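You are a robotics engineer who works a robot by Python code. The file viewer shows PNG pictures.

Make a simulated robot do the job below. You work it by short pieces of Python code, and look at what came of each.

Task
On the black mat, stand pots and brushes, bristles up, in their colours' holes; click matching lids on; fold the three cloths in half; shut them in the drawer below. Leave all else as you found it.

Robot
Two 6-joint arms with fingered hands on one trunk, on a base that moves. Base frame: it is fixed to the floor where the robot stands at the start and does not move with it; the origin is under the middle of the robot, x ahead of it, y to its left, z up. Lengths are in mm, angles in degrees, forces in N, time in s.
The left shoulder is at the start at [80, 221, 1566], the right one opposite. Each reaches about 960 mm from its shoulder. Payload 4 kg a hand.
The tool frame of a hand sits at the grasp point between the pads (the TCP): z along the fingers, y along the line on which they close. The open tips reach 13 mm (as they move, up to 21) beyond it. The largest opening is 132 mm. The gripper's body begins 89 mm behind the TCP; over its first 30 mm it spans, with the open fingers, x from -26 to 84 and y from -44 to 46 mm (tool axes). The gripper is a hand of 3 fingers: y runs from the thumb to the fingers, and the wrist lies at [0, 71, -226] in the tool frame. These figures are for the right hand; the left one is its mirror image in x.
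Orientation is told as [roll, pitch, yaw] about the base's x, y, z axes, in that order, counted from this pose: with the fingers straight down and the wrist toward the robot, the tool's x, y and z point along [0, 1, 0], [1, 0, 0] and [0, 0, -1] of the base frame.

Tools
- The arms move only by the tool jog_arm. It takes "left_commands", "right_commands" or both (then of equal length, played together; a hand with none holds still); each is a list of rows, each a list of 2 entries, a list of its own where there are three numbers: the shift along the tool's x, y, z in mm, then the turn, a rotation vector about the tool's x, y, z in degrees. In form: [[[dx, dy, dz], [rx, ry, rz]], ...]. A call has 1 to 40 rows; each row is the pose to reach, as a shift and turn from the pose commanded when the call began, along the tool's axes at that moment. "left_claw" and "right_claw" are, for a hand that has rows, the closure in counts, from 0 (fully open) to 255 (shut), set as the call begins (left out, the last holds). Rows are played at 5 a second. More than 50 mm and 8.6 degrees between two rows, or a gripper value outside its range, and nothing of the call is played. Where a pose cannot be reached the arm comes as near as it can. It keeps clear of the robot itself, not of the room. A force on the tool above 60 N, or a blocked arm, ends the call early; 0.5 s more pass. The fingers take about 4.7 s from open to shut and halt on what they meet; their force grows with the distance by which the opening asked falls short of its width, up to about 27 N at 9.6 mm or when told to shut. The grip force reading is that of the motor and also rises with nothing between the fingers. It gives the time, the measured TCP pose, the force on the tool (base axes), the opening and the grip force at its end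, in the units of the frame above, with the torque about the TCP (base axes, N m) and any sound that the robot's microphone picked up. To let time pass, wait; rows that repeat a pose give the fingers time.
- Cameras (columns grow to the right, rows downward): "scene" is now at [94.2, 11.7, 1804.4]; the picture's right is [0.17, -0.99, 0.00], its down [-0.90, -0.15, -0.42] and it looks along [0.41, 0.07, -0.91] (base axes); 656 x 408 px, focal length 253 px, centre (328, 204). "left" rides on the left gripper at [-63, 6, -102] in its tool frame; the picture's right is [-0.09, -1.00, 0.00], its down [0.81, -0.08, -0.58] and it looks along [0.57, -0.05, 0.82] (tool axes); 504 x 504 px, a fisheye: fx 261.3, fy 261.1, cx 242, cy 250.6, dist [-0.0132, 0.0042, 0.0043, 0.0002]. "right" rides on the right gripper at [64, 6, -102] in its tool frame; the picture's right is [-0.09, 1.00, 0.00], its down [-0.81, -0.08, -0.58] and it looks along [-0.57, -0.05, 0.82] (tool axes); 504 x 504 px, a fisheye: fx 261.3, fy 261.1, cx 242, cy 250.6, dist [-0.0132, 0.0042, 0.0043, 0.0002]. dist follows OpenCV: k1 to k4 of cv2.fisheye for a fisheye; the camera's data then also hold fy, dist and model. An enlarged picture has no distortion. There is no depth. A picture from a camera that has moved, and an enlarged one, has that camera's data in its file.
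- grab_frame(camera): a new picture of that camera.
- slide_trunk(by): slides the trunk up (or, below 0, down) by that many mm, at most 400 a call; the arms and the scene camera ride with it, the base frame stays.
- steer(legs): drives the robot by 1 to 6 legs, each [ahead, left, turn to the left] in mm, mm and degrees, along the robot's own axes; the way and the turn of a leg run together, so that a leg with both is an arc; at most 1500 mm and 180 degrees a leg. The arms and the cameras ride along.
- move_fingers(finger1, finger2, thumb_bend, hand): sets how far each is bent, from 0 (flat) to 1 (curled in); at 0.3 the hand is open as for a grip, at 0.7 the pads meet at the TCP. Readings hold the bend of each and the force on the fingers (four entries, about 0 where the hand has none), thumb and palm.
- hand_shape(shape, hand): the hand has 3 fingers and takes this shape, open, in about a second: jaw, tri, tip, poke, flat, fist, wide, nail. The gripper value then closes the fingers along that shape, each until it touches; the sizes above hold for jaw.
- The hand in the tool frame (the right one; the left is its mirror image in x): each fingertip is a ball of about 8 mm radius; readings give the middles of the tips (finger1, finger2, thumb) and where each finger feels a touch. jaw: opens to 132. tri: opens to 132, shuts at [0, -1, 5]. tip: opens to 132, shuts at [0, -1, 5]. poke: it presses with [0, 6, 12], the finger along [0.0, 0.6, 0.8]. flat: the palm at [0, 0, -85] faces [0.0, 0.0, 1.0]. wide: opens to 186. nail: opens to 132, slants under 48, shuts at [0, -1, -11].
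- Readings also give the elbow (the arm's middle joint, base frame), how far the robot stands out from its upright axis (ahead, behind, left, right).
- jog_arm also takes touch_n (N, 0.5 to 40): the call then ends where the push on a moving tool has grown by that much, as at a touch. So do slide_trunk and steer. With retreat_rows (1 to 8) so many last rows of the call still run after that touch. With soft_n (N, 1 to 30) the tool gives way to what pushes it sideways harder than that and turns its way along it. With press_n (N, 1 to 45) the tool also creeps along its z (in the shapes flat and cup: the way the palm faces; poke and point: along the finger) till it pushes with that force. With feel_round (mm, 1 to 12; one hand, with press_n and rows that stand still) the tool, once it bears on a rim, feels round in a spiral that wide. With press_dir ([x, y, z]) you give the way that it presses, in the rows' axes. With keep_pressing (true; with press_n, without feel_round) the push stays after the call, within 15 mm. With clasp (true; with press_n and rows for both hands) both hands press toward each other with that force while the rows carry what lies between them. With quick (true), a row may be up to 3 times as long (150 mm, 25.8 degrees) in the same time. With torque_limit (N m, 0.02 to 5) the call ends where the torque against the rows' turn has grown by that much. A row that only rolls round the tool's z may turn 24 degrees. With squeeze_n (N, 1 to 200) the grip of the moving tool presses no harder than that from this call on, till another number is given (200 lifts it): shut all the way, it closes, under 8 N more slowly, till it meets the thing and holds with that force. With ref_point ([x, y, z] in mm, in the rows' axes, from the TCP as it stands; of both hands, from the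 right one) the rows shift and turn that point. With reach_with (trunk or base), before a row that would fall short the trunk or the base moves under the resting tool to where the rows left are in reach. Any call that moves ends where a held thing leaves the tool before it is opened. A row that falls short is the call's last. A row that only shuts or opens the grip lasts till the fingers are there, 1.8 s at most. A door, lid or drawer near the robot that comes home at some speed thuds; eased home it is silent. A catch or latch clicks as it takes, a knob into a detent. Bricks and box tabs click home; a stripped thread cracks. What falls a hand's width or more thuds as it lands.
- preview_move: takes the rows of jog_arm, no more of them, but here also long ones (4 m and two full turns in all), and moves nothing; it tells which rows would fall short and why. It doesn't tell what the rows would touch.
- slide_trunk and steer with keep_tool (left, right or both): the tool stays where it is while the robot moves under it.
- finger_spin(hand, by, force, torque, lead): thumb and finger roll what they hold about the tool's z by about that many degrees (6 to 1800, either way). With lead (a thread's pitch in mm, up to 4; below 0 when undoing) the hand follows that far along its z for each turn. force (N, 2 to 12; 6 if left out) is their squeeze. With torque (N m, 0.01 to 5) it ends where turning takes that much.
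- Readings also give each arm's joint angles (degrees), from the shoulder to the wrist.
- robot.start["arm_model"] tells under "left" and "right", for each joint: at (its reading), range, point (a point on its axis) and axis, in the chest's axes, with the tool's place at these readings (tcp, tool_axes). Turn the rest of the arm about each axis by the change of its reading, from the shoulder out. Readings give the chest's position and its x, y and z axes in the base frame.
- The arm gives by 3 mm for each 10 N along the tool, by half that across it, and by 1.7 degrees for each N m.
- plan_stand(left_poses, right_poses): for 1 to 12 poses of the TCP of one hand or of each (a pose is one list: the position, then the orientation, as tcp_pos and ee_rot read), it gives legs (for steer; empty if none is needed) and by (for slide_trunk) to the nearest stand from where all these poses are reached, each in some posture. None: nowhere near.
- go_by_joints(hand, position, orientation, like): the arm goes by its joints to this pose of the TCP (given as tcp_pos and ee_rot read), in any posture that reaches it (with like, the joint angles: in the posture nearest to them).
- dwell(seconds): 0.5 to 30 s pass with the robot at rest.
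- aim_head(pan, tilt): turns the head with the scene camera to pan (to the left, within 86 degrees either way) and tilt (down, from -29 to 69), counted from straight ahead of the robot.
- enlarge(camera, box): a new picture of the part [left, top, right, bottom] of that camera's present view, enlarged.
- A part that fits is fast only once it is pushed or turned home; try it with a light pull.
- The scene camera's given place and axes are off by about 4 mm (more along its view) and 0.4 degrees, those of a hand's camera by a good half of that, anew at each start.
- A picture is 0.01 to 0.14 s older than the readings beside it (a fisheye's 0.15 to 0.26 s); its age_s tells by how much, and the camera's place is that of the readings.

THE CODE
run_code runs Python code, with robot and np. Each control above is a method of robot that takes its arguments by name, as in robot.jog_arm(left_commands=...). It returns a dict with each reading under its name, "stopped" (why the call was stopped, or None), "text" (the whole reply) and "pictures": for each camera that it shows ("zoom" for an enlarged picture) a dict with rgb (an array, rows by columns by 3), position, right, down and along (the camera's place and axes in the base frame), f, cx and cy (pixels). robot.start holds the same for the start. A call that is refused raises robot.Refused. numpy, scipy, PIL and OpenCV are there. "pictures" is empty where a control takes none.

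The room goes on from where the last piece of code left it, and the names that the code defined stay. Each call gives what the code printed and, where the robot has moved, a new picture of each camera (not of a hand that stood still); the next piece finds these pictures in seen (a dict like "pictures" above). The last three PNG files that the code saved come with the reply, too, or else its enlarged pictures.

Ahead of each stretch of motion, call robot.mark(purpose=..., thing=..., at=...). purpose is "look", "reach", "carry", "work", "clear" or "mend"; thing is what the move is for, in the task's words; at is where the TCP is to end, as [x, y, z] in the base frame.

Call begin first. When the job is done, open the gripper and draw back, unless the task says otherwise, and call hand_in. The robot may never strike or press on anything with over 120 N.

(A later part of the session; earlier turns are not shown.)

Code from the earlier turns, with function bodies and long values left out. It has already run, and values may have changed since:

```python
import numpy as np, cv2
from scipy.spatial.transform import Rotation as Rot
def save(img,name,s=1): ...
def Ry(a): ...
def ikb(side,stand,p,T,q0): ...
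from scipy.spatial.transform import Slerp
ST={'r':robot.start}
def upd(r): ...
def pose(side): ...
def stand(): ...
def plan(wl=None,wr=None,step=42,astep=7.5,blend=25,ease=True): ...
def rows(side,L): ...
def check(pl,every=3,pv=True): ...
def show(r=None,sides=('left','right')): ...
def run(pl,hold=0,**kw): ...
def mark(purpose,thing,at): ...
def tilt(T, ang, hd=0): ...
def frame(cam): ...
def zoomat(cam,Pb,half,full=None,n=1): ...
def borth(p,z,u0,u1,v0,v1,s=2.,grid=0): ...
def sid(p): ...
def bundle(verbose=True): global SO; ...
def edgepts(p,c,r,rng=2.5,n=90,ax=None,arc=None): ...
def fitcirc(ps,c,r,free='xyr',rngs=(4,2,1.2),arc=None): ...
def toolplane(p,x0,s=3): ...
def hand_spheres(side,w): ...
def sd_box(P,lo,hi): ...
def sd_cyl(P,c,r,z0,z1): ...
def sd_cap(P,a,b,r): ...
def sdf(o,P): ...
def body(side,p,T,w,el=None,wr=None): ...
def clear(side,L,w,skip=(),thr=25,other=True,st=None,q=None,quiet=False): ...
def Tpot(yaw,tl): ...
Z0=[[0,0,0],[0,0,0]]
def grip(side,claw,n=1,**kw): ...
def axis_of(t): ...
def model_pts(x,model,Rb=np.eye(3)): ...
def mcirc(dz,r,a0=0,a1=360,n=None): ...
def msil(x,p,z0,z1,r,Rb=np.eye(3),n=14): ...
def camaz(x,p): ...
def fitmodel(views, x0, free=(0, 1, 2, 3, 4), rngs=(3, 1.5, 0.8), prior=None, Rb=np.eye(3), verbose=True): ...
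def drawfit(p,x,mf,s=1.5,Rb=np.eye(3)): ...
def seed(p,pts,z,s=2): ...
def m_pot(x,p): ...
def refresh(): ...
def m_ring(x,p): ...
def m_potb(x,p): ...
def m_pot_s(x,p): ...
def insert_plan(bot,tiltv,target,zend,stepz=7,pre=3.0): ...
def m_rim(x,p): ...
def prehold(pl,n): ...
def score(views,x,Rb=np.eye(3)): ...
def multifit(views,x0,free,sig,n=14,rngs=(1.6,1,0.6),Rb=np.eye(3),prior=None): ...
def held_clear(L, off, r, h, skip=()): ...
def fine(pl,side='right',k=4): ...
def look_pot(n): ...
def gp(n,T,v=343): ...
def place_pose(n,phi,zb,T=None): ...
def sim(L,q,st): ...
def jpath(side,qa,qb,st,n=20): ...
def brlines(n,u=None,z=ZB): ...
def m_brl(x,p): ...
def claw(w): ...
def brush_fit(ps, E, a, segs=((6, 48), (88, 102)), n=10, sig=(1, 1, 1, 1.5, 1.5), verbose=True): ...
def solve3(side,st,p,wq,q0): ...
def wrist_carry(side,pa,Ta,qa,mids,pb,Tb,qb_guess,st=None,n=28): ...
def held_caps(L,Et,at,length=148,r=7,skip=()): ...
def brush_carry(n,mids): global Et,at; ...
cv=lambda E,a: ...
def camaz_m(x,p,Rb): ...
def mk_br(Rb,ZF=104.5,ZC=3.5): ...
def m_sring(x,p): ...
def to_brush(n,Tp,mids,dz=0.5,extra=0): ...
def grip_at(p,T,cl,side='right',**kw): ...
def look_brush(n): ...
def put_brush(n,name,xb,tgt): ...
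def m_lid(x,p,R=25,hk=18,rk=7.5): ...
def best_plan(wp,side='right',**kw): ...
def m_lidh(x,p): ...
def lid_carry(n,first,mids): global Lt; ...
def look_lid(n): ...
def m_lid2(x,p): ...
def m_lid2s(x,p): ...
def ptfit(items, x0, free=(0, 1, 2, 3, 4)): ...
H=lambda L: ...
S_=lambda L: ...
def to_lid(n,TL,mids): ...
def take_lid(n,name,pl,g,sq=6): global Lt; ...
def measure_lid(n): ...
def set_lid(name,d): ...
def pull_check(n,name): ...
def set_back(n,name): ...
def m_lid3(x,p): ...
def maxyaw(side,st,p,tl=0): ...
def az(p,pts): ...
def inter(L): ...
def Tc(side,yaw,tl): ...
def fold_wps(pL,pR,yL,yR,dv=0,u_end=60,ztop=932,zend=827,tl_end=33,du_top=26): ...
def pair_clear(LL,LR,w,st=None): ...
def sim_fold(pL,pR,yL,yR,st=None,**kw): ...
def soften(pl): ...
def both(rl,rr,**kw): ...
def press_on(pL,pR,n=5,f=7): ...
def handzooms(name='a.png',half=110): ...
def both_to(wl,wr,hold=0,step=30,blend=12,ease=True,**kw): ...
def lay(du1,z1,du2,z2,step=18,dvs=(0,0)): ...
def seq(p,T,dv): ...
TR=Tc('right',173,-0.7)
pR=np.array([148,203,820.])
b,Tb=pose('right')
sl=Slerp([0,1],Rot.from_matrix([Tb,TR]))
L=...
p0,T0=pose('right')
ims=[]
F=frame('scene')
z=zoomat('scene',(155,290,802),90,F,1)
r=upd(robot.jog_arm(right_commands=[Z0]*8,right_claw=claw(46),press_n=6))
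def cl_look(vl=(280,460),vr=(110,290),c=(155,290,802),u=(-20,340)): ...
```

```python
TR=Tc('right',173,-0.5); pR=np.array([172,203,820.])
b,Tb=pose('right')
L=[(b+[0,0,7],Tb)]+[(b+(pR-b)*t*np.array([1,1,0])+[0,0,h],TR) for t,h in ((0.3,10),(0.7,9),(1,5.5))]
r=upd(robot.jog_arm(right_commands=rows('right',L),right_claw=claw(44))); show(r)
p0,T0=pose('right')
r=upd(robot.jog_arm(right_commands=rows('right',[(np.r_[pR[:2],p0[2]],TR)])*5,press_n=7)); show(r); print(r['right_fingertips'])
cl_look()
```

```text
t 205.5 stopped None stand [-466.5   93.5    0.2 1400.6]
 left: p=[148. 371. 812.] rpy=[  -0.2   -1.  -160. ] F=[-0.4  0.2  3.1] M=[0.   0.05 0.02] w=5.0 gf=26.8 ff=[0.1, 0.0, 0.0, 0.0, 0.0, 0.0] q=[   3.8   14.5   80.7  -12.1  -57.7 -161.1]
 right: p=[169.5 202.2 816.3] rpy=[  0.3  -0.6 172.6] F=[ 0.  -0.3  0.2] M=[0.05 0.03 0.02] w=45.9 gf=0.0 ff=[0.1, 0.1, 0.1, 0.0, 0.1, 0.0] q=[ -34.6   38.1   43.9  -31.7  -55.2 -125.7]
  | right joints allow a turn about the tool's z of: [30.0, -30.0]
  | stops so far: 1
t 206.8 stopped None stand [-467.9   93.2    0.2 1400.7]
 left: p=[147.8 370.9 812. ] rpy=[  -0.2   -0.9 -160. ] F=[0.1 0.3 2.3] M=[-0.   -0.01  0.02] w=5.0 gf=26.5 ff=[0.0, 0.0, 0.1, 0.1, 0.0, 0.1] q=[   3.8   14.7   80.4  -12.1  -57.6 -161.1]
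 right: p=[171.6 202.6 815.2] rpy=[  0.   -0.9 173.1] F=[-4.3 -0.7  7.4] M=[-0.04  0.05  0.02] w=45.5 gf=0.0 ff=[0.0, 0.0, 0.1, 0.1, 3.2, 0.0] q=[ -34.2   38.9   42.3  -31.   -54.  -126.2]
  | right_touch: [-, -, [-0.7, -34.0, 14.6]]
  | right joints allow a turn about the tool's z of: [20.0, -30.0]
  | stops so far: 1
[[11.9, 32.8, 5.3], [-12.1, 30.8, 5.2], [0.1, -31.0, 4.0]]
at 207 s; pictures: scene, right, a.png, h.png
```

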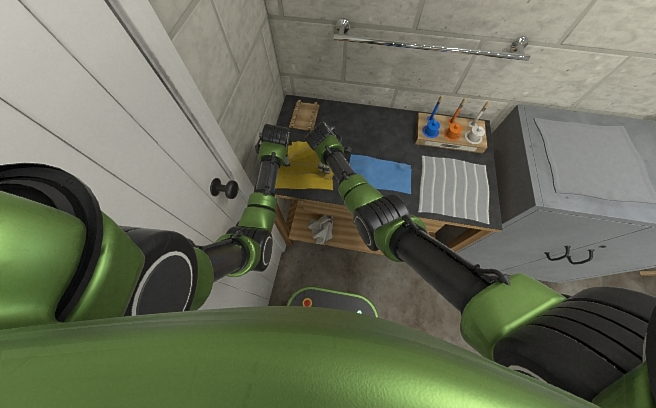

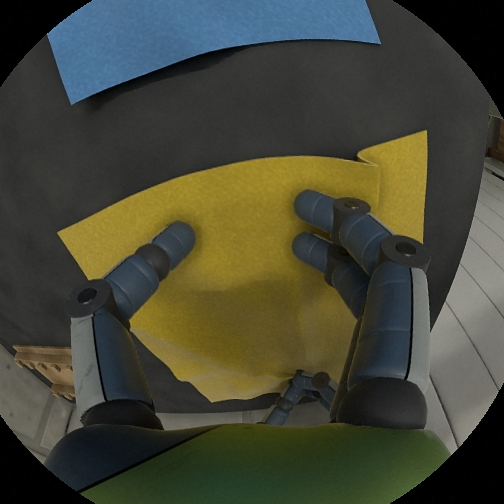

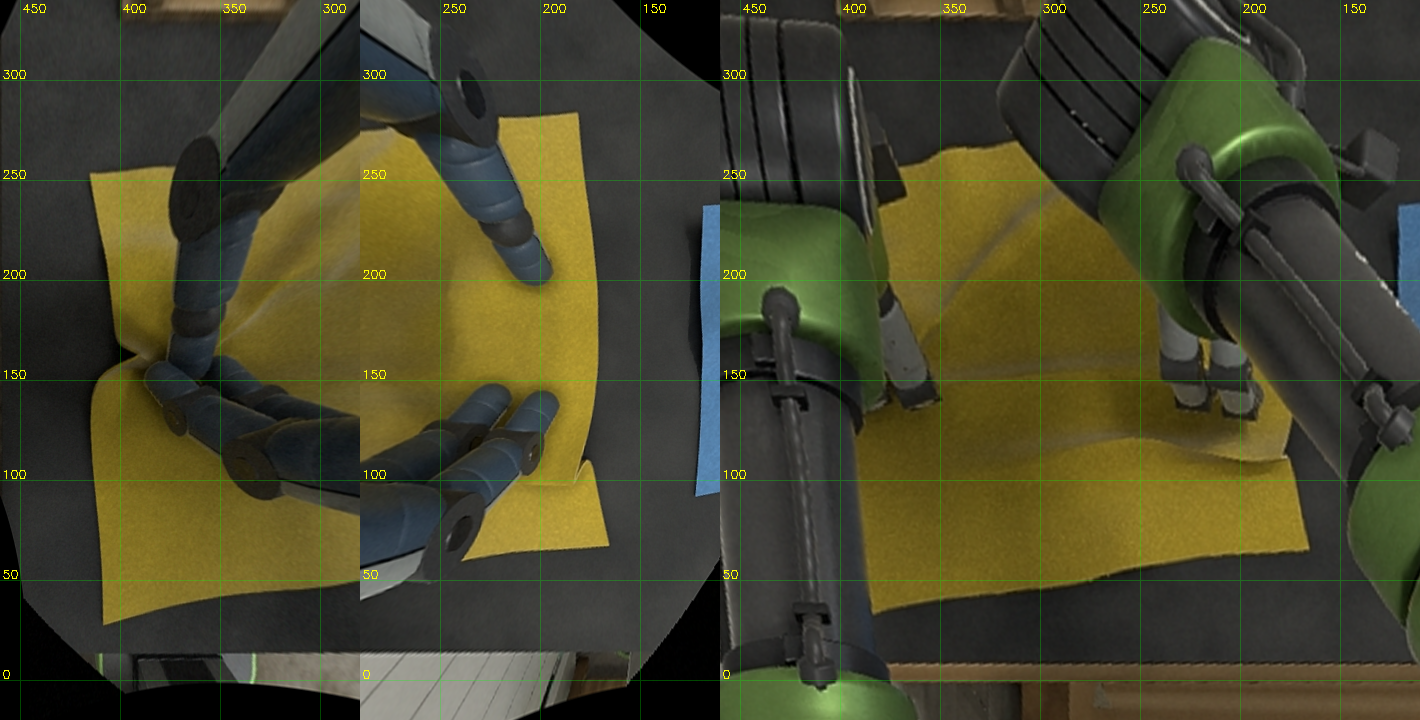

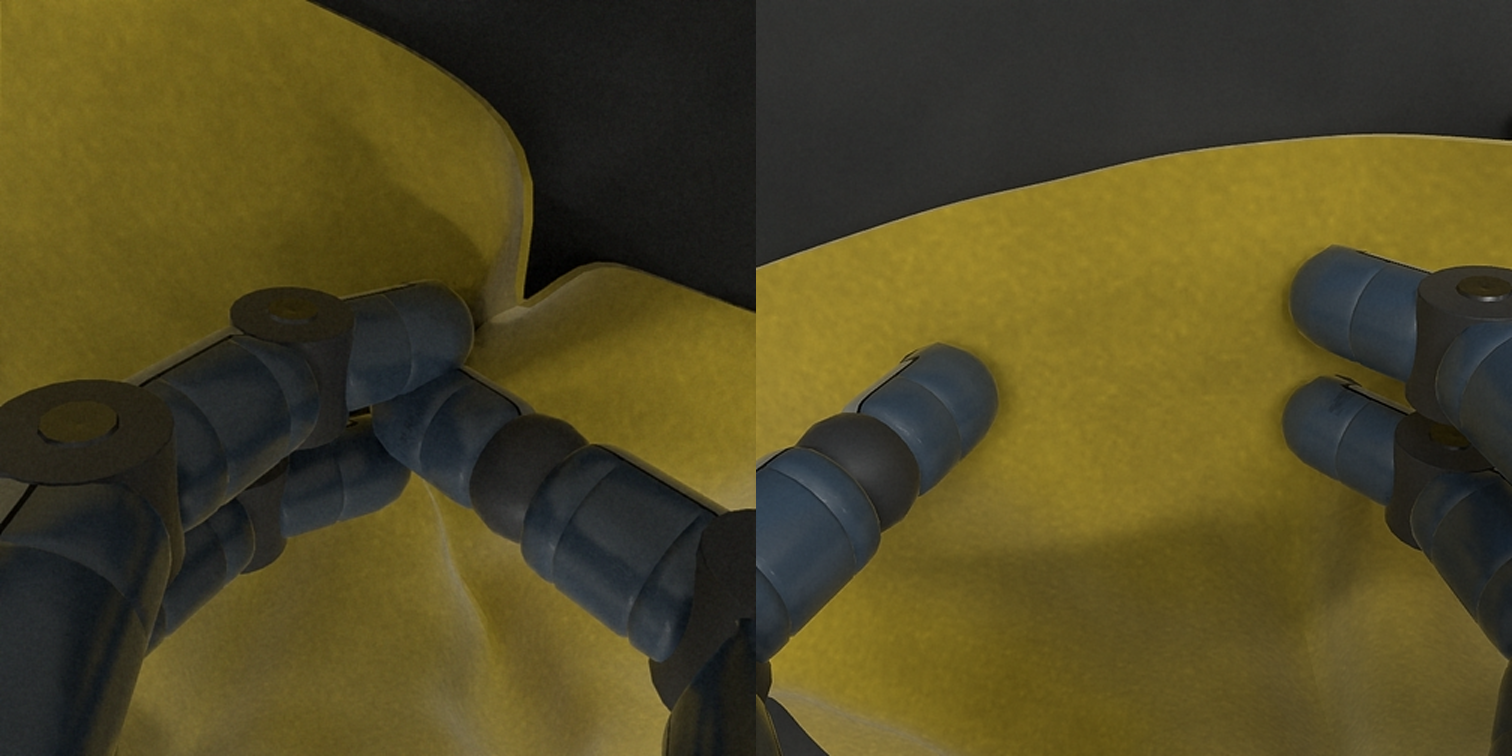

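```python
p0,T0=pose('right'); rv=Rot.from_matrix(T0.T@tilt(T0,0.8)).as_rotvec(degrees=True); print(rv)
r=upd(robot.jog_arm(right_commands=[[[0,0,0],rv.tolist()]]*10,right_claw=255,press_n=7)); show(r); print(r['right_fingertips'])
cl_look()
```

```text
[ 0.8 -0.1 -0. ]
t 209.3 stopped None stand [-467.2   93.5    0.2 1400.6]
 left: p=[147.8 371.  812. ] rpy=[  -0.2   -1.  -160. ] F=[ 0.3 -0.5  2.5] M=[0.03 0.03 0.03] w=5.0 gf=26.7 ff=[0.0, 0.0, 0.0, 0.0, 0.0, 0.0] q=[   3.8   14.6   80.5  -12.   -57.7 -161.1]
 right: p=[171.3 203.8 813.7] rpy=[ -0.3   0.  173.1] F=[-1.8  0.7  3.2] M=[0.09 0.16 0.  ] w=8.9 gf=26.8 ff=[0.0, 0.0, 0.0, 0.1, 0.0, 0.0] q=[ -34.5   38.1   43.3  -31.8  -53.6 -125.4]
  | right joints allow a turn about the tool's z of: [30.0, -30.0]
  | stops so far: 1
[[12.1, 20.1, 2.8], [-12.6, 17.4, 3.7], [0.4, 6.3, -2.1]]
at 209 s; pictures: scene, right, a.png, h.png
```

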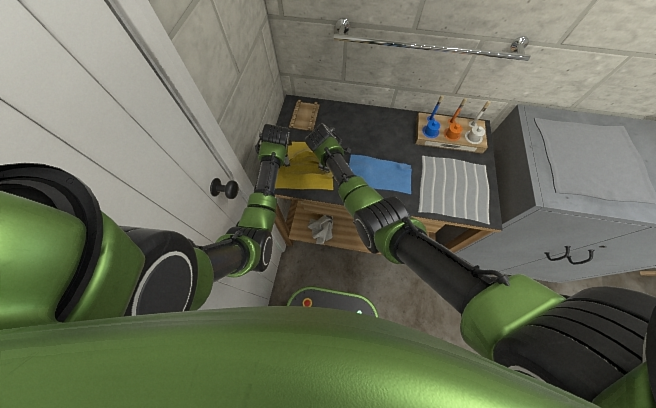

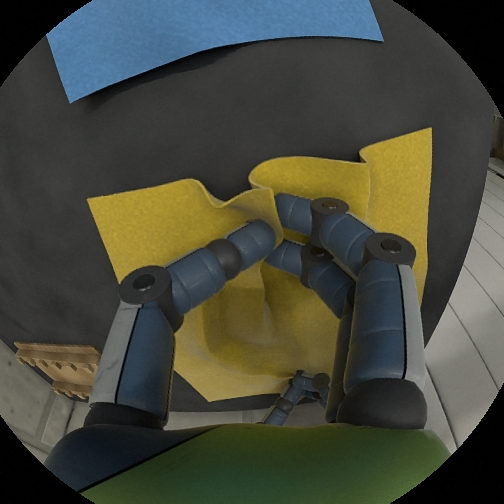

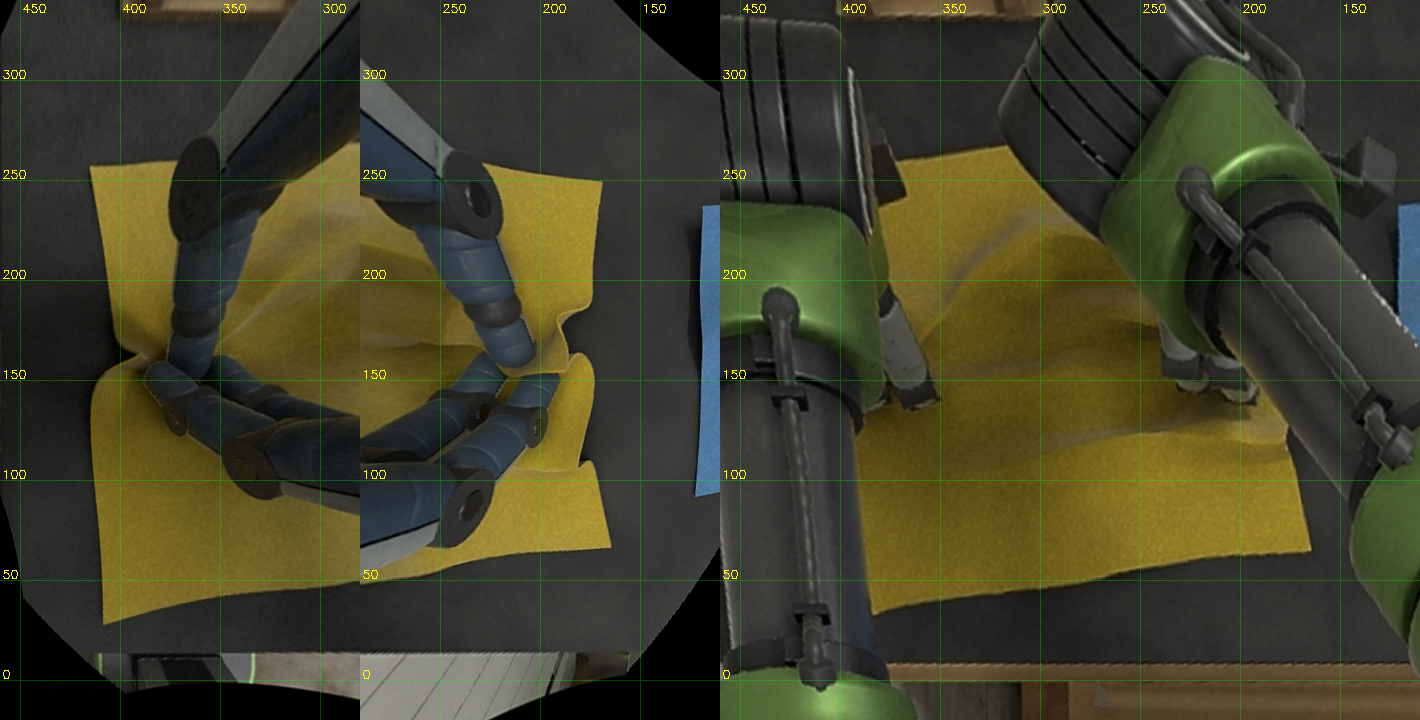

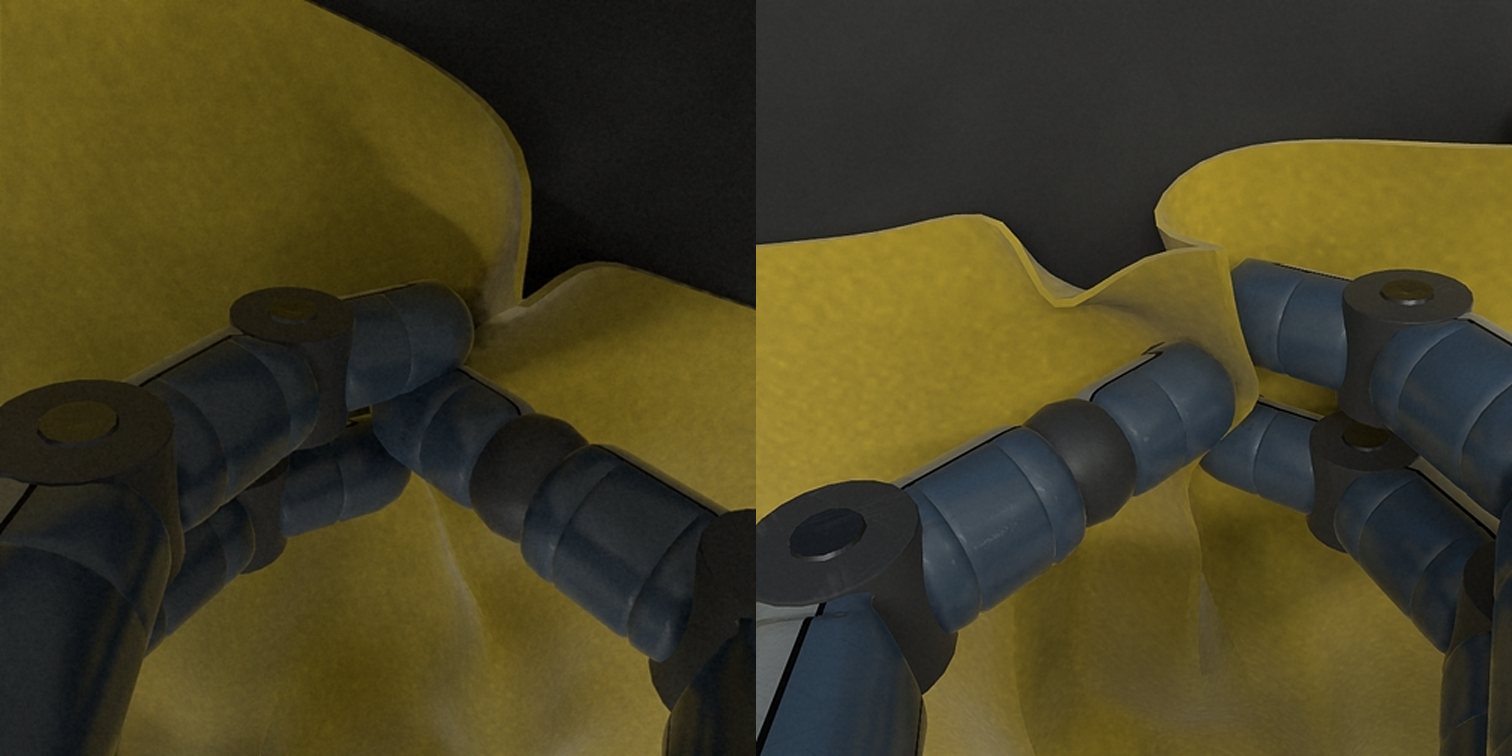

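```python
r=ST['r']; print(r['left_fingertips'],r['right_fingertips'])
(a,Ta),(b,Tb)=pose('left'),pose('right')
TL=Tc('left',160,-1); TR=Tc('right',178,0)
off=np.array([8,-163.5,0])
WL=[a+[-2,0,28],np.array([95,356,915.]),np.array([20,336,948.]),np.array([-42,326,935.]),np.array([-44,325,888.])]
wl=[(p,TL) for p in WL]; wr=[(b+[-4,1,27],None)]+[(p+off,TR) for p in WL[1:]]
pl1=plan(wl=wl,wr=wr,step=24,blend=25)
check(pl1,every=3)
for s in ('left','right'): clear(s,pl1[s],8,skip=('mat',),other=False,thr=40)
pair_clear(pl1['left'],pl1['right'],8)
W2=[np.array([-44,325,888.]),np.array([-20,327,872.]),np.array([10,331,858.]),np.array([80,340,838.]),np.array([165,346,824.])]
LL=[(p,TL) for p in W2]; LR=[(p+off,TR) for p in W2]
for s,L in (('left',LL),('right',LR)): clear(s,L,8,other=False,thr=40)
pair_clear(LL,LR,8)
```

```text
[[-11.6, -6.1, 3.8], [12.6, 3.0, 0.4], [0.3, -6.8, 0.5]] [[12.1, 20.1, 2.8], [-12.6, 17.4, 3.7], [0.4, 6.3, -2.1]]
left 15 rows
  0 p=[146.9 371.  824.2] e= 0.0 dq=   2 q=[   3.8   14.7   81.9  -11.8  -59.4 -161.5] el=[-258.8  323.  1048.3] wr=[  84.4  347.2 1050.9]
  3 p=[117.1 362.5 882.4] e= 0.0 dq=   5 q=[   3.    11.    96.8  -11.4  -70.4 -163.1] el=[-282.1  319.8 1040.3] wr=[  54.6  338.4 1109.1]
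  6 p=[ 70.1 349.3 926. ] e= 0.0 dq=   5 q=[   1.5    5.8  110.9  -11.9  -79.5 -163.6] el=[-314.6  316.  1032. ] wr=[   7.5  325.2 1152.7]
  9 p=[  8.6 334.3 944.5] e= 0.0 dq=   4 q=[  -0.8   -2.   123.3  -13.1  -84.5 -162.6] el=[-365.5  313.5 1025. ] wr=[ -54.   310.2 1171.2]
 12 p=[-42.8 325.6 913.5] e= 0.0 dq=   4 q=[  -2.6  -11.8  127.3  -14.4  -79.2 -159.6] el=[-429.6  315.5 1026.1] wr=[-105.3  301.4 1140.2]
 14 p=[-44. 325. 888.] e= 0.0 dq=   2 q=[  -2.8  -13.2  124.1  -14.7  -74.8 -158.3] el=[-439.   316.  1027.2] wr=[-106.5  300.9 1114.7]
right 15 rows
  0 p=[169.4 204.2 826. ] e= 0.0 dq=   3 q=[ -34.6   37.6   45.9  -31.   -55.6 -126.8] el=[-176.5   19.9 1127.4] wr=[  99.1  211.5 1051.7]
  3 p=[131.8 198.  881.6] e= 0.0 dq=   7 q=[ -36.1   29.    69.8  -26.5  -68.6 -136.4] el=[-215.8   -0.8 1091.5] wr=[  61.3  202.6 1107.3]
  6 p=[ 81.2 186.7 924.6] e= 0.0 dq=   6 q=[ -38.2   22.1   88.   -25.1  -78.8 -141.6] el=[-251.2  -18.6 1067.7] wr=[  10.5  189.1 1150.2]
  9 p=[ 18.5 171.2 944.6] e= 0.0 dq=   4 q=[ -41.6   14.5  102.6  -26.5  -86.5 -141.9] el=[-291.6  -40.8 1047.4] wr=[ -52.1  173.7 1170.2]
 12 p=[-34.7 162.1 914.1] e= 0.0 dq=   2 q=[ -45.7    6.5  107.8  -28.5  -85.7 -137.4] el=[-333.   -70.3 1032.6] wr=[-105.3  164.5 1139.7]
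 14 p=[-36.  161.5 888. ] e= 0.0 dq=   1 q=[ -45.8    5.2  104.9  -28.8  -82.  -135.3] el=[-338.8  -76.2 1030.9] wr=[-106.7  163.9 1113.6]
every row is in reach
left fingertips at the last pose, as now bent (base frame): [[424.0, 523.0, 883.0], [431.0, 499.0, 886.0], [432.0, 514.0, 886.0]]
right fingertips at the last pose, as now bent (base frame): [[452.0, 336.0, 882.0], [450.0, 360.0, 882.0], [462.0, 350.0, 887.0]]
 left n=15 ikerr=0.0 qmin=[  -3.  -13.   82.  -15.  -84. -164.] qmax=[   4.   15.  128.  -11.  -59. -158.] dq=5 {'knob': (7.9, 'cam', 13), 'lwall': (23.0, 'cam', 0), 'dframe': (29.5, 'cam', 6)}
 right n=15 ikerr=0.0 qmin=[ -46.    5.   46.  -31.  -88. -142.] qmax=[ -35.   38.  108.  -25.  -56. -127.] dq=9 {}
 pair (np.float64(7.6), 'wrist', 'wrist', 2)
 left n=5 ikerr=0.0 qmin=[  -3.  -13.   78.  -15.  -75. -159.] qmax=[   1.   17.  124.  -14.  -59. -158.] dq=20 {'knob': (9.3, 'cam', 0), 'mat': (10.3, 'tip', 4)}
 right n=5 ikerr=0.0 qmin=[ -46.    5.   51.  -29.  -82. -137.] qmax=[ -32.   35.  105.  -26.  -54. -135.] dq=26 {'mat': (10.5, 'tip', 4)}
 pair (np.float64(8.7), 'wrist', 'wrist', 0)
at 209 s; pictures: scene
```

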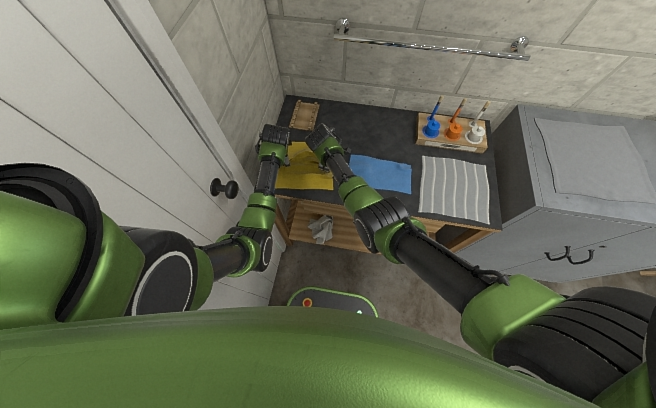

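```python
off=np.array([14,-163.5,0])
WL=[a+[-2,0,28],np.array([95,352,915.]),np.array([25,326,948.]),np.array([-36,312,935.]),np.array([-38,312,890.])]
wl=[(p,TL) for p in WL]; wr=[(b+[-4,1,27],None)]+[(p+off,TR) for p in WL[1:]]
pl1=plan(wl=wl,wr=wr,step=22,blend=25)
check(pl1,every=30)
for s in ('left','right'): clear(s,pl1[s],8,skip=('mat',),other=False,thr=40)
pair_clear(pl1['left'],pl1['right'],8)
mark('work','yellow cloth',WL[-1]+off/2)
r=run(pl1,hold=1)
print(r['left_fingertips'],r['right_fingertips'])
F=frame('scene'); z=zoomat('scene',(-30,230,830),70,F,1); save(z['rgb'],'a.png',2)
ims=[]
for s in ('left','right'):
    Fh=frame(s); zz=zoomat(s,pose(s)[0]+[0,0,-60],150,Fh,1); ims.append(cv2.resize(zz['rgb'],None,fx=1.5,fy=1.5,interpolation=cv2.INTER_CUBIC))
save(np.hstack(ims),'h.png')
```

```text
left 16 rows
  0 p=[147.  371.  823.2] e= 0.0 dq=   2 q=[   3.8   14.7   81.8  -11.8  -59.3 -161.5] el=[-258.8  323.1 1048.3] wr=[  84.5  347.2 1050. ]
 15 p=[-38. 312. 890.] e= 0.0 dq=   1 q=[  -5.3  -12.   123.5  -16.2  -75.9 -156.1] el=[-431.2  317.4 1026.3] wr=[-100.5  287.9 1116.7]
right 16 rows
  0 p=[169.6 204.2 824.9] e= 0.0 dq=   2 q=[ -34.6   37.7   45.5  -31.   -55.4 -126.6] el=[-176.1   20.1 1127.8] wr=[  99.3  211.5 1050.5]
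 15 p=[-24.  148.5 890. ] e= 0.0 dq=   1 q=[ -43.3    5.2  105.2  -27.6  -81.2 -137.5] el=[-336.7  -78.5 1030.9] wr=[ -94.7  150.9 1115.6]
every row is in reach
left fingertips at the last pose, as now bent (base frame): [[433.0, 512.0, 885.0], [440.0, 488.0, 888.0], [441.0, 503.0, 888.0]]
right fingertips at the last pose, as now bent (base frame): [[466.0, 326.0, 884.0], [465.0, 350.0, 884.0], [477.0, 340.0, 889.0]]
 left n=16 ikerr=0.0 qmin=[  -5.  -12.   82.  -16.  -85. -163.] qmax=[   4.   15.  127.  -12.  -59. -156.] dq=5 {'knob': (22.2, 'cam', 14), 'lwall': (23.0, 'cam', 0), 'dframe': (34.8, 'cam', 6)}
 right n=16 ikerr=0.0 qmin=[ -43.    5.   45.  -31.  -87. -144.] qmax=[ -35.   38.  109.  -25.  -55. -127.] dq=8 {}
 pair (np.float64(7.7), 'wrist', 'wrist', 1)
t 213.3 stopped None stand [-468.    93.     0.2 1400.6]
 left: p=[-37.6 312.  888.9] rpy=[  -0.2   -1.  -160. ] F=[ 0.1 -0.2  0.4] M=[0.03 0.03 0.02] w=4.6 gf=26.5 ff=[0.0, 0.0, 0.1, 0.0, 0.0, 0.1] q=[  -5.2  -12.1  123.7  -16.1  -75.8 -156.2]
 right: p=[-24.2 147.8 887.3] rpy=[  0.   -0.1 178. ] F=[ 0.3 -0.1  0.4] M=[0.02 0.06 0.01] w=7.3 gf=26.7 ff=[0.0, 0.0, 0.1, 0.0, 0.0, 0.0] q=[ -43.3    4.9  105.4  -27.7  -81.  -137.4]
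  | left joints allow a turn about the tool's z of: [10.0, -70.0]
  | right joints allow a turn about the tool's z of: [60.0, -30.0]
  | stops so far: 1
[[-11.6, -6.1, 3.8], [11.8, 1.2, 0.2], [0.3, -6.8, 0.5]] [[11.6, 18.6, 3.1], [-11.8, 16.6, 3.7], [0.0, 7.3, -1.3]]
at 214 s; pictures: scene, right, left, a.png, h.png
```

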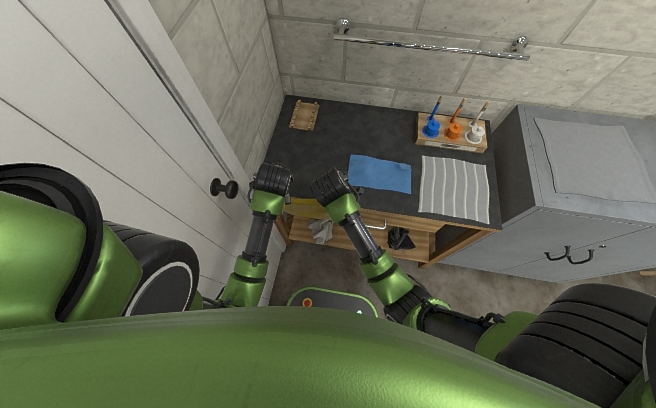

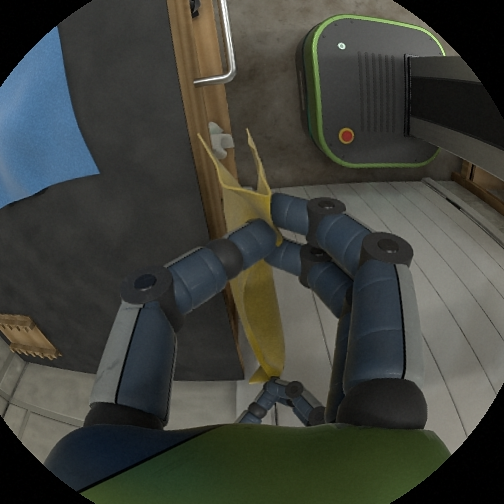

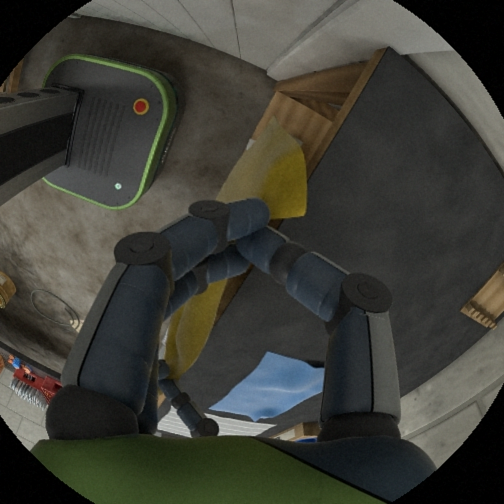

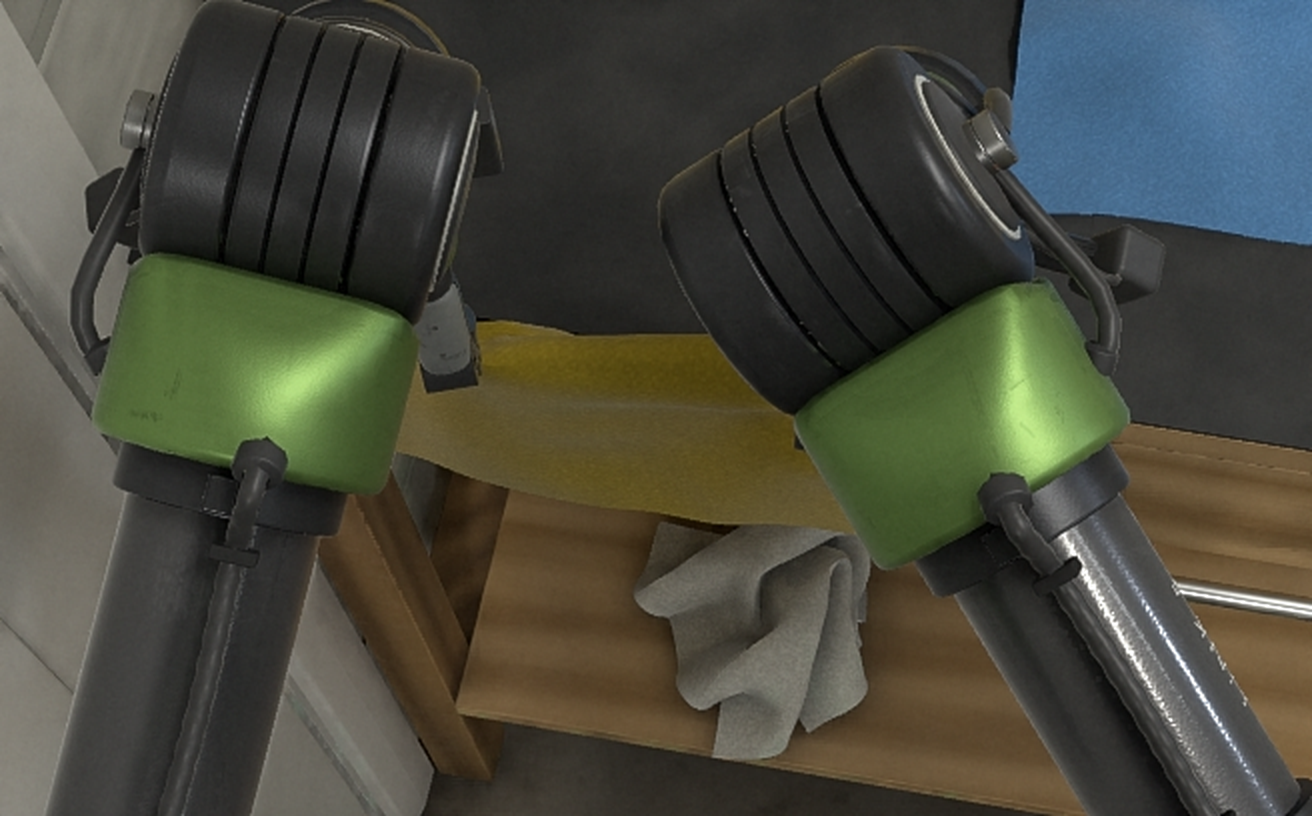

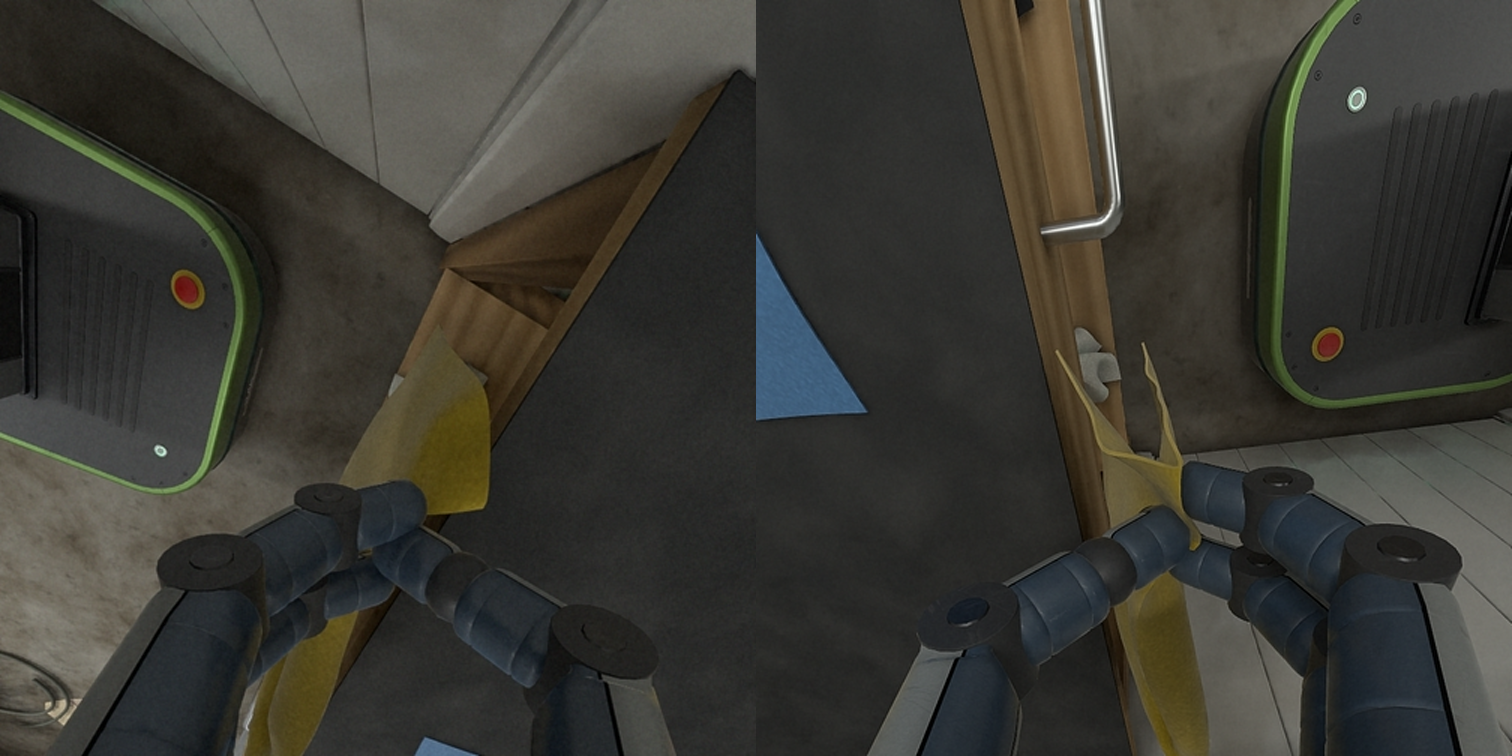

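```python
WL=[np.array([-15,320,872.]),np.array([14,328,856.]),np.array([80,336,836.]),np.array([160,340,824.])]
pl2=plan(wl=[(p,TL) for p in WL],wr=[(p+off,TR) for p in WL],step=18,blend=20)
check(pl2,every=30)
for s in ('left','right'): clear(s,pl2[s],8,other=False,thr=40)
mark('work','yellow cloth',WL[-1]+off/2)
r=run(pl2,hold=1)
cl_look(vl=(250,430),vr=(90,270),c=(110,260,802),u=(-20,260))
```

```text
left 14 rows
  0 p=[-30.4 314.6 883.6] e= 0.0 dq=   2 q=[  -4.5  -11.   121.5  -15.7  -74.7 -156.6] el=[-425.6  315.8 1025.7] wr=[ -92.9  290.8 1110.3]
 13 p=[160. 340. 824.] e= 0.0 dq=   2 q=[   0.1   16.8   79.   -14.5  -59.4 -157.1] el=[-246.6  314.  1053.3] wr=[  97.5  315.9 1050.7]
right 14 rows
  0 p=[-16.9 150.5 882.5] e= 0.0 dq=   2 q=[ -42.7    6.1  102.9  -27.4  -79.7 -137.3] el=[-332.9  -75.7 1032. ] wr=[ -87.3  153.  1108.2]
 13 p=[174.  176.5 824. ] e= 0.0 dq=   3 q=[ -31.7   34.4   51.2  -26.4  -53.9 -136.4] el=[-183.7    0.  1113. ] wr=[ 103.3  178.9 1049.6]
every row is in reach
left fingertips at the last pose, as now bent (base frame): [[620.0, 582.0, 821.0], [628.0, 558.0, 824.0], [628.0, 573.0, 824.0]]
right fingertips at the last pose, as now bent (base frame): [[655.0, 397.0, 822.0], [653.0, 421.0, 821.0], [665.0, 411.0, 826.0]]
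 left n=14 ikerr=0.0 qmin=[  -4.  -11.   79.  -16.  -75. -158.] qmax=[   0.   17.  121.  -14.  -59. -157.] dq=4 {'mat': (10.3, 'tip', 13), 'knob': (25.2, 'cam', 0)}
 right n=14 ikerr=0.0 qmin=[ -43.    6.   51.  -27.  -80. -137.] qmax=[ -32.   34.  103.  -26.  -54. -136.] dq=5 {'mat': (10.5, 'tip', 13)}
t 217.4 stopped None stand [-466.    93.3    0.2 1400.6]
 left: p=[160.  340.8 824.4] rpy=[  -0.6   -0.8 -160. ] F=[-0.1 -0.2  0. ] M=[0.01 0.03 0.01] w=4.6 gf=26.8 ff=[0.0, 0.0, 0.0, 0.1, 0.1, 0.1] q=[  -0.1   16.2   80.4  -14.9  -59.9 -157.1]
 right: p=[174.5 176.2 825.6] rpy=[  0.    0.4 178. ] F=[-0.1  0.3  0.3] M=[-0.03  0.01  0.01] w=7.3 gf=26.9 ff=[0.0, 0.1, 0.1, 0.1, 0.1, 0.1] q=[ -31.8   33.1   54.   -26.4  -54.8 -136.8]
  | left joints allow a turn about the tool's z of: [10.0, -330.0]
  | right joints allow a turn about the tool's z of: [50.0, -20.0]
  | stops so far: 1
at 217 s; pictures: scene, right, left, a.png, h.png
```

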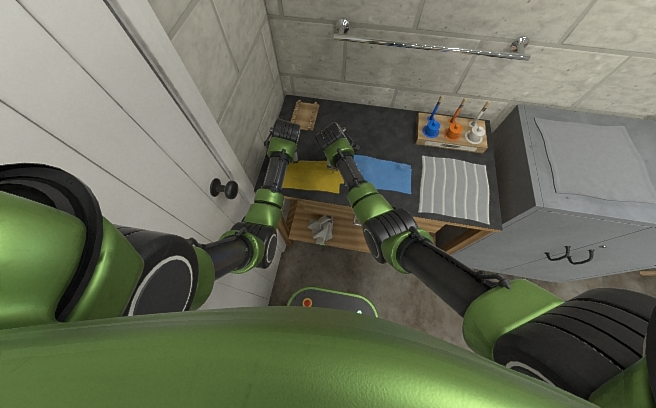

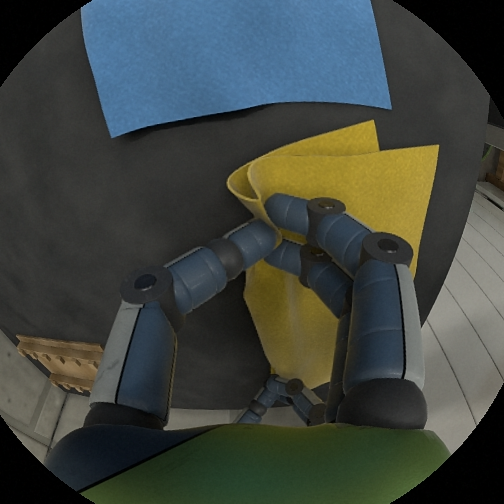

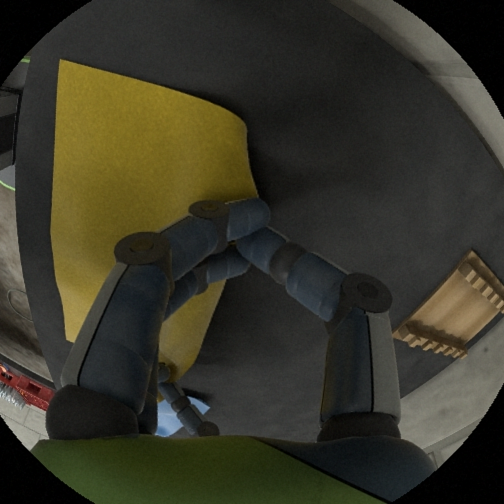

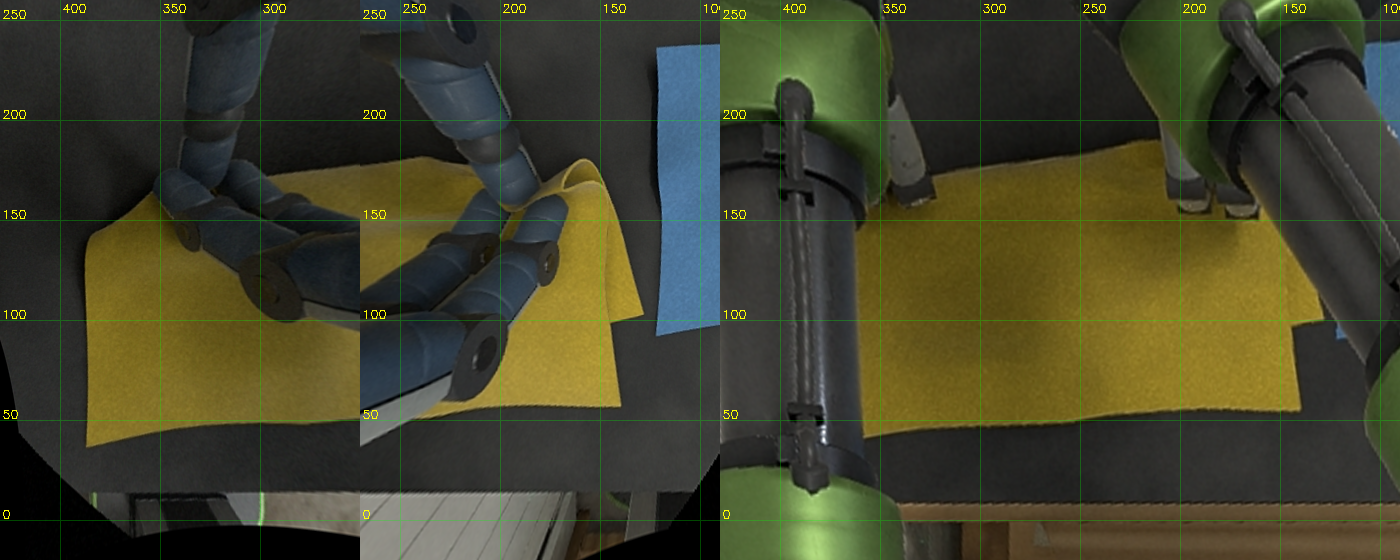

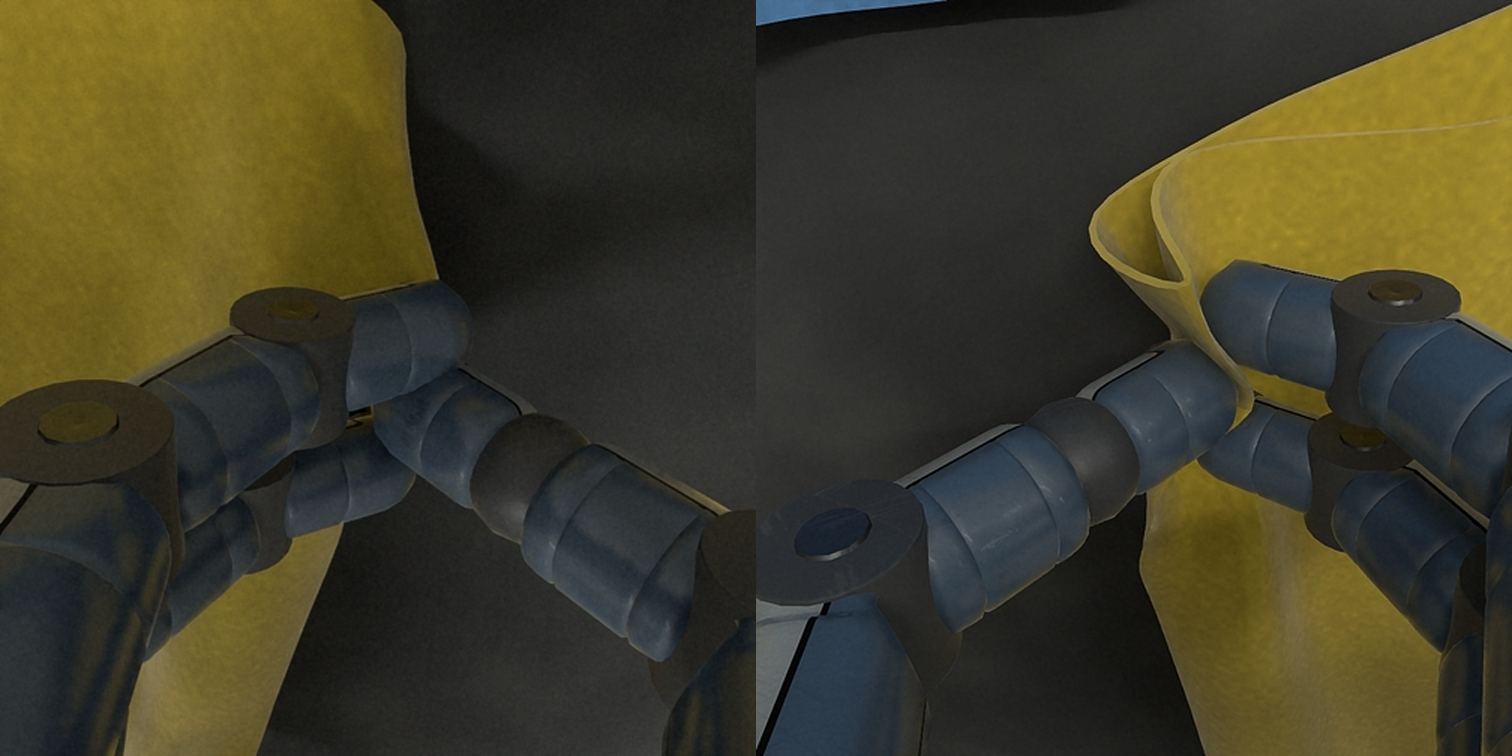

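```python
(a,Ta),(b,Tb)=pose('left'),pose('right')
mark('clear','yellow cloth',(a+b)/2+[20,0,30])
LL=[(a+[d,0,h],Ta) for d,h in ((4,-1),(10,-1),(16,-1),(22,0),(26,3),(28,14),(26,32))]
LR=[(b+[d,0,h],Tb) for d,h in ((1,-2),(4,-2),(8,-2),(13,-1),(17,2),(19,13),(17,31))]
# continue to the posture needed at stand B
stB=(-466.,-150.,0.2,1400.6); dv=stand()[1]-stB[1]
for side,v in (('left',-200),('right',-371)): print(side,maxyaw(side,stB,np.array([132,v,815.]),-1))
q0=np.array([0,20,0,80,-10,-70,-150.])
for side,v,yaw in (('left',-200,175),('right',-371,163)):
    q,e,el,wr=ikb(side,stB,np.array([132,v,815.]),Tc(side,yaw,-1),q0); print(side,q.round(),round(e,2),el.round(),wr.round())
TL=Tc('left',175,-1); TR=Tc('right',163,-1)
eL=np.array([132,-200+dv,862.]); eR=np.array([130,-371+dv,862.])
def seg(p0,T0,p1,T1,n):
    s=Slerp([0,1],Rot.from_matrix([T0,T1])); out=[]
    for i in range(1,n+1):
        t=i/n; t=t*t*(3-2*t)*0.6+0.4*t
        out.append((p0+(p1-p0)*t+[0,0,14*np.sin(np.pi*t)],s(t).as_matrix()))
    return out
LL+=seg(LL[-1][0],Ta,eL,TL,10); LR+=seg(LR[-1][0],Tb,eR,TR,10)
pl={'left':LL,'right':LR}; check(pl,every=4)
for s in ('left','right'): clear(s,pl[s],24,skip=('mat',),other=False,thr=40)
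pair_clear(LL,LR,24)
```

```text
left (180, array([ -31.,   24.,   67.,  -22.,  -58., -143.]))
right (170, array([  -1.,   11.,   85.,   -9.,  -58., -166.]))
left [ -31.   24.    0.   66.  -25.  -60. -137.] 0.0 [-227.  -28. 1076.] [  65. -206. 1042.]
right [  -2.   12.    0.   85.  -14.  -60. -157.] 0.0 [-275. -366. 1041.] [  68. -350. 1042.]
left 17 rows
  0 p=[164.  340.8 823.4] e= 0.0 dq=   2 q=[   0.    17.1   78.4  -14.9  -59.1 -157. ] el=[-242.8  314.2 1054.1] wr=[ 101.3  315.5 1049.9]
  4 p=[186.  340.8 827.4] e= 0.0 dq=   1 q=[   0.    20.8   73.7  -15.1  -58.1 -156.7] el=[-220.7  314.2 1064.3] wr=[ 123.3  315.5 1053.9]
  8 p=[178.3 298.4 863.3] e= 0.0 dq=   3 q=[  -4.5   19.8   81.2  -15.6  -65.  -156. ] el=[-227.2  301.5 1061.3] wr=[ 114.8  275.8 1089.8]
 12 p=[152.  153.8 872.8] e= 0.0 dq=   4 q=[ -20.2   20.    82.5  -20.2  -69.  -147.9] el=[-235.1  257.5 1062. ] wr=[  86.4  140.4 1099.5]
 16 p=[132.   43.3 862. ] e= 0.0 dq=   2 q=[ -31.5   24.2   74.4  -23.8  -67.4 -140.7] el=[-228.3  215.8 1074.8] wr=[  65.5   37.2 1088.8]
right 17 rows
  0 p=[175.5 176.2 823.6] e= 0.0 dq=   2 q=[ -31.8   33.9   51.8  -26.7  -53.8 -136.3] el=[-183.7   -0.6 1111.2] wr=[ 103.3  178.7 1048.7]
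  4 p=[191.5 176.2 827.6] e= 0.0 dq=   1 q=[ -31.    37.1   47.   -26.8  -51.9 -136.2] el=[-168.6    4.6 1124.9] wr=[ 119.3  178.7 1052.7]
  8 p=[182.8 133.  863.4] e= 0.0 dq=   6 q=[ -27.9   30.3   64.6  -23.   -61.5 -142.8] el=[-192.1  -23.7 1096.5] wr=[ 111.4  138.2 1088.8]
 12 p=[152.8 -14.8 872.9] e= 0.0 dq=   4 q=[ -14.9   17.5   86.1  -17.9  -68.3 -152.2] el=[-244.1  -89.4 1054.7] wr=[  85.4   -0.7 1099.1]
 16 p=[ 130.  -127.7  862. ] e= 0.0 dq=   2 q=[  -2.5   11.8   92.3  -13.5  -67.5 -159.4] el=[-274.2 -122.8 1041.6] wr=[  66.3 -107.  1088.8]
every row is in reach
left fingertips at the last pose, as now bent (base frame): [[660.0, 286.0, 859.0], [661.0, 261.0, 862.0], [665.0, 275.0, 862.0]]
right fingertips at the last pose, as now bent (base frame): [[674.0, 95.0, 859.0], [677.0, 119.0, 858.0], [687.0, 106.0, 863.0]]
 left n=17 ikerr=0.0 qmin=[ -31.   17.   74.  -24.  -69. -158.] qmax=[   0.   24.   83.  -14.  -58. -141.] dq=4 {}
 right n=17 ikerr=0.0 qmin=[ -32.   12.   47.  -27.  -68. -159.] qmax=[  -2.   37.   92.  -14.  -52. -136.] dq=6 {}
 pair (np.float64(8.6), 'wrist', 'wrist', 0)
at 217 s; pictures: scene
```

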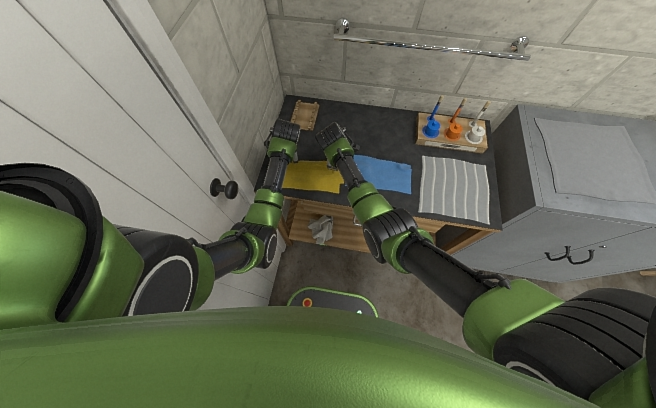

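```python
L1={'left':[(a+[1,0,-1],Ta)]+LL[:7],'right':[(b+[0,0,-1.5],Tb)]+LR[:7]}
r=run(L1,left_claw=claw(44),right_claw=claw(44))
cl_look(vl=(250,430),vr=(90,270),c=(110,260,802),u=(-20,260))
```

```text
t 219.6 stopped None stand [-465.7   93.3    0.2 1400.6]
 left: p=[186.2 340.9 855.9] rpy=[  -0.6   -0.7 -160. ] F=[ 0.1  0.3 -0.1] M=[-0.04 -0.    0.  ] w=44.2 gf=0.1 ff=[0.0, 0.0, 0.0, 0.0, 0.0, 0.0] q=[  -0.1   20.6   79.3  -14.5  -63.1 -158.1]
 right: p=[191.8 176.3 856.1] rpy=[  0.    0.4 178. ] F=[-0.  -0.2 -0.1] M=[ 0.03 -0.01  0.01] w=44.9 gf=0.2 ff=[0.0, 0.1, 0.0, 0.0, 0.1, 0.0] q=[ -31.    35.5   55.2  -24.9  -57.5 -139.6]
  | left joints allow a turn about the tool's z of: [10.0, -140.0]
  | right joints allow a turn about the tool's z of: [50.0, -20.0]
  | stops so far: 1
at 220 s; pictures: scene, right, left, a.png, h.png
```

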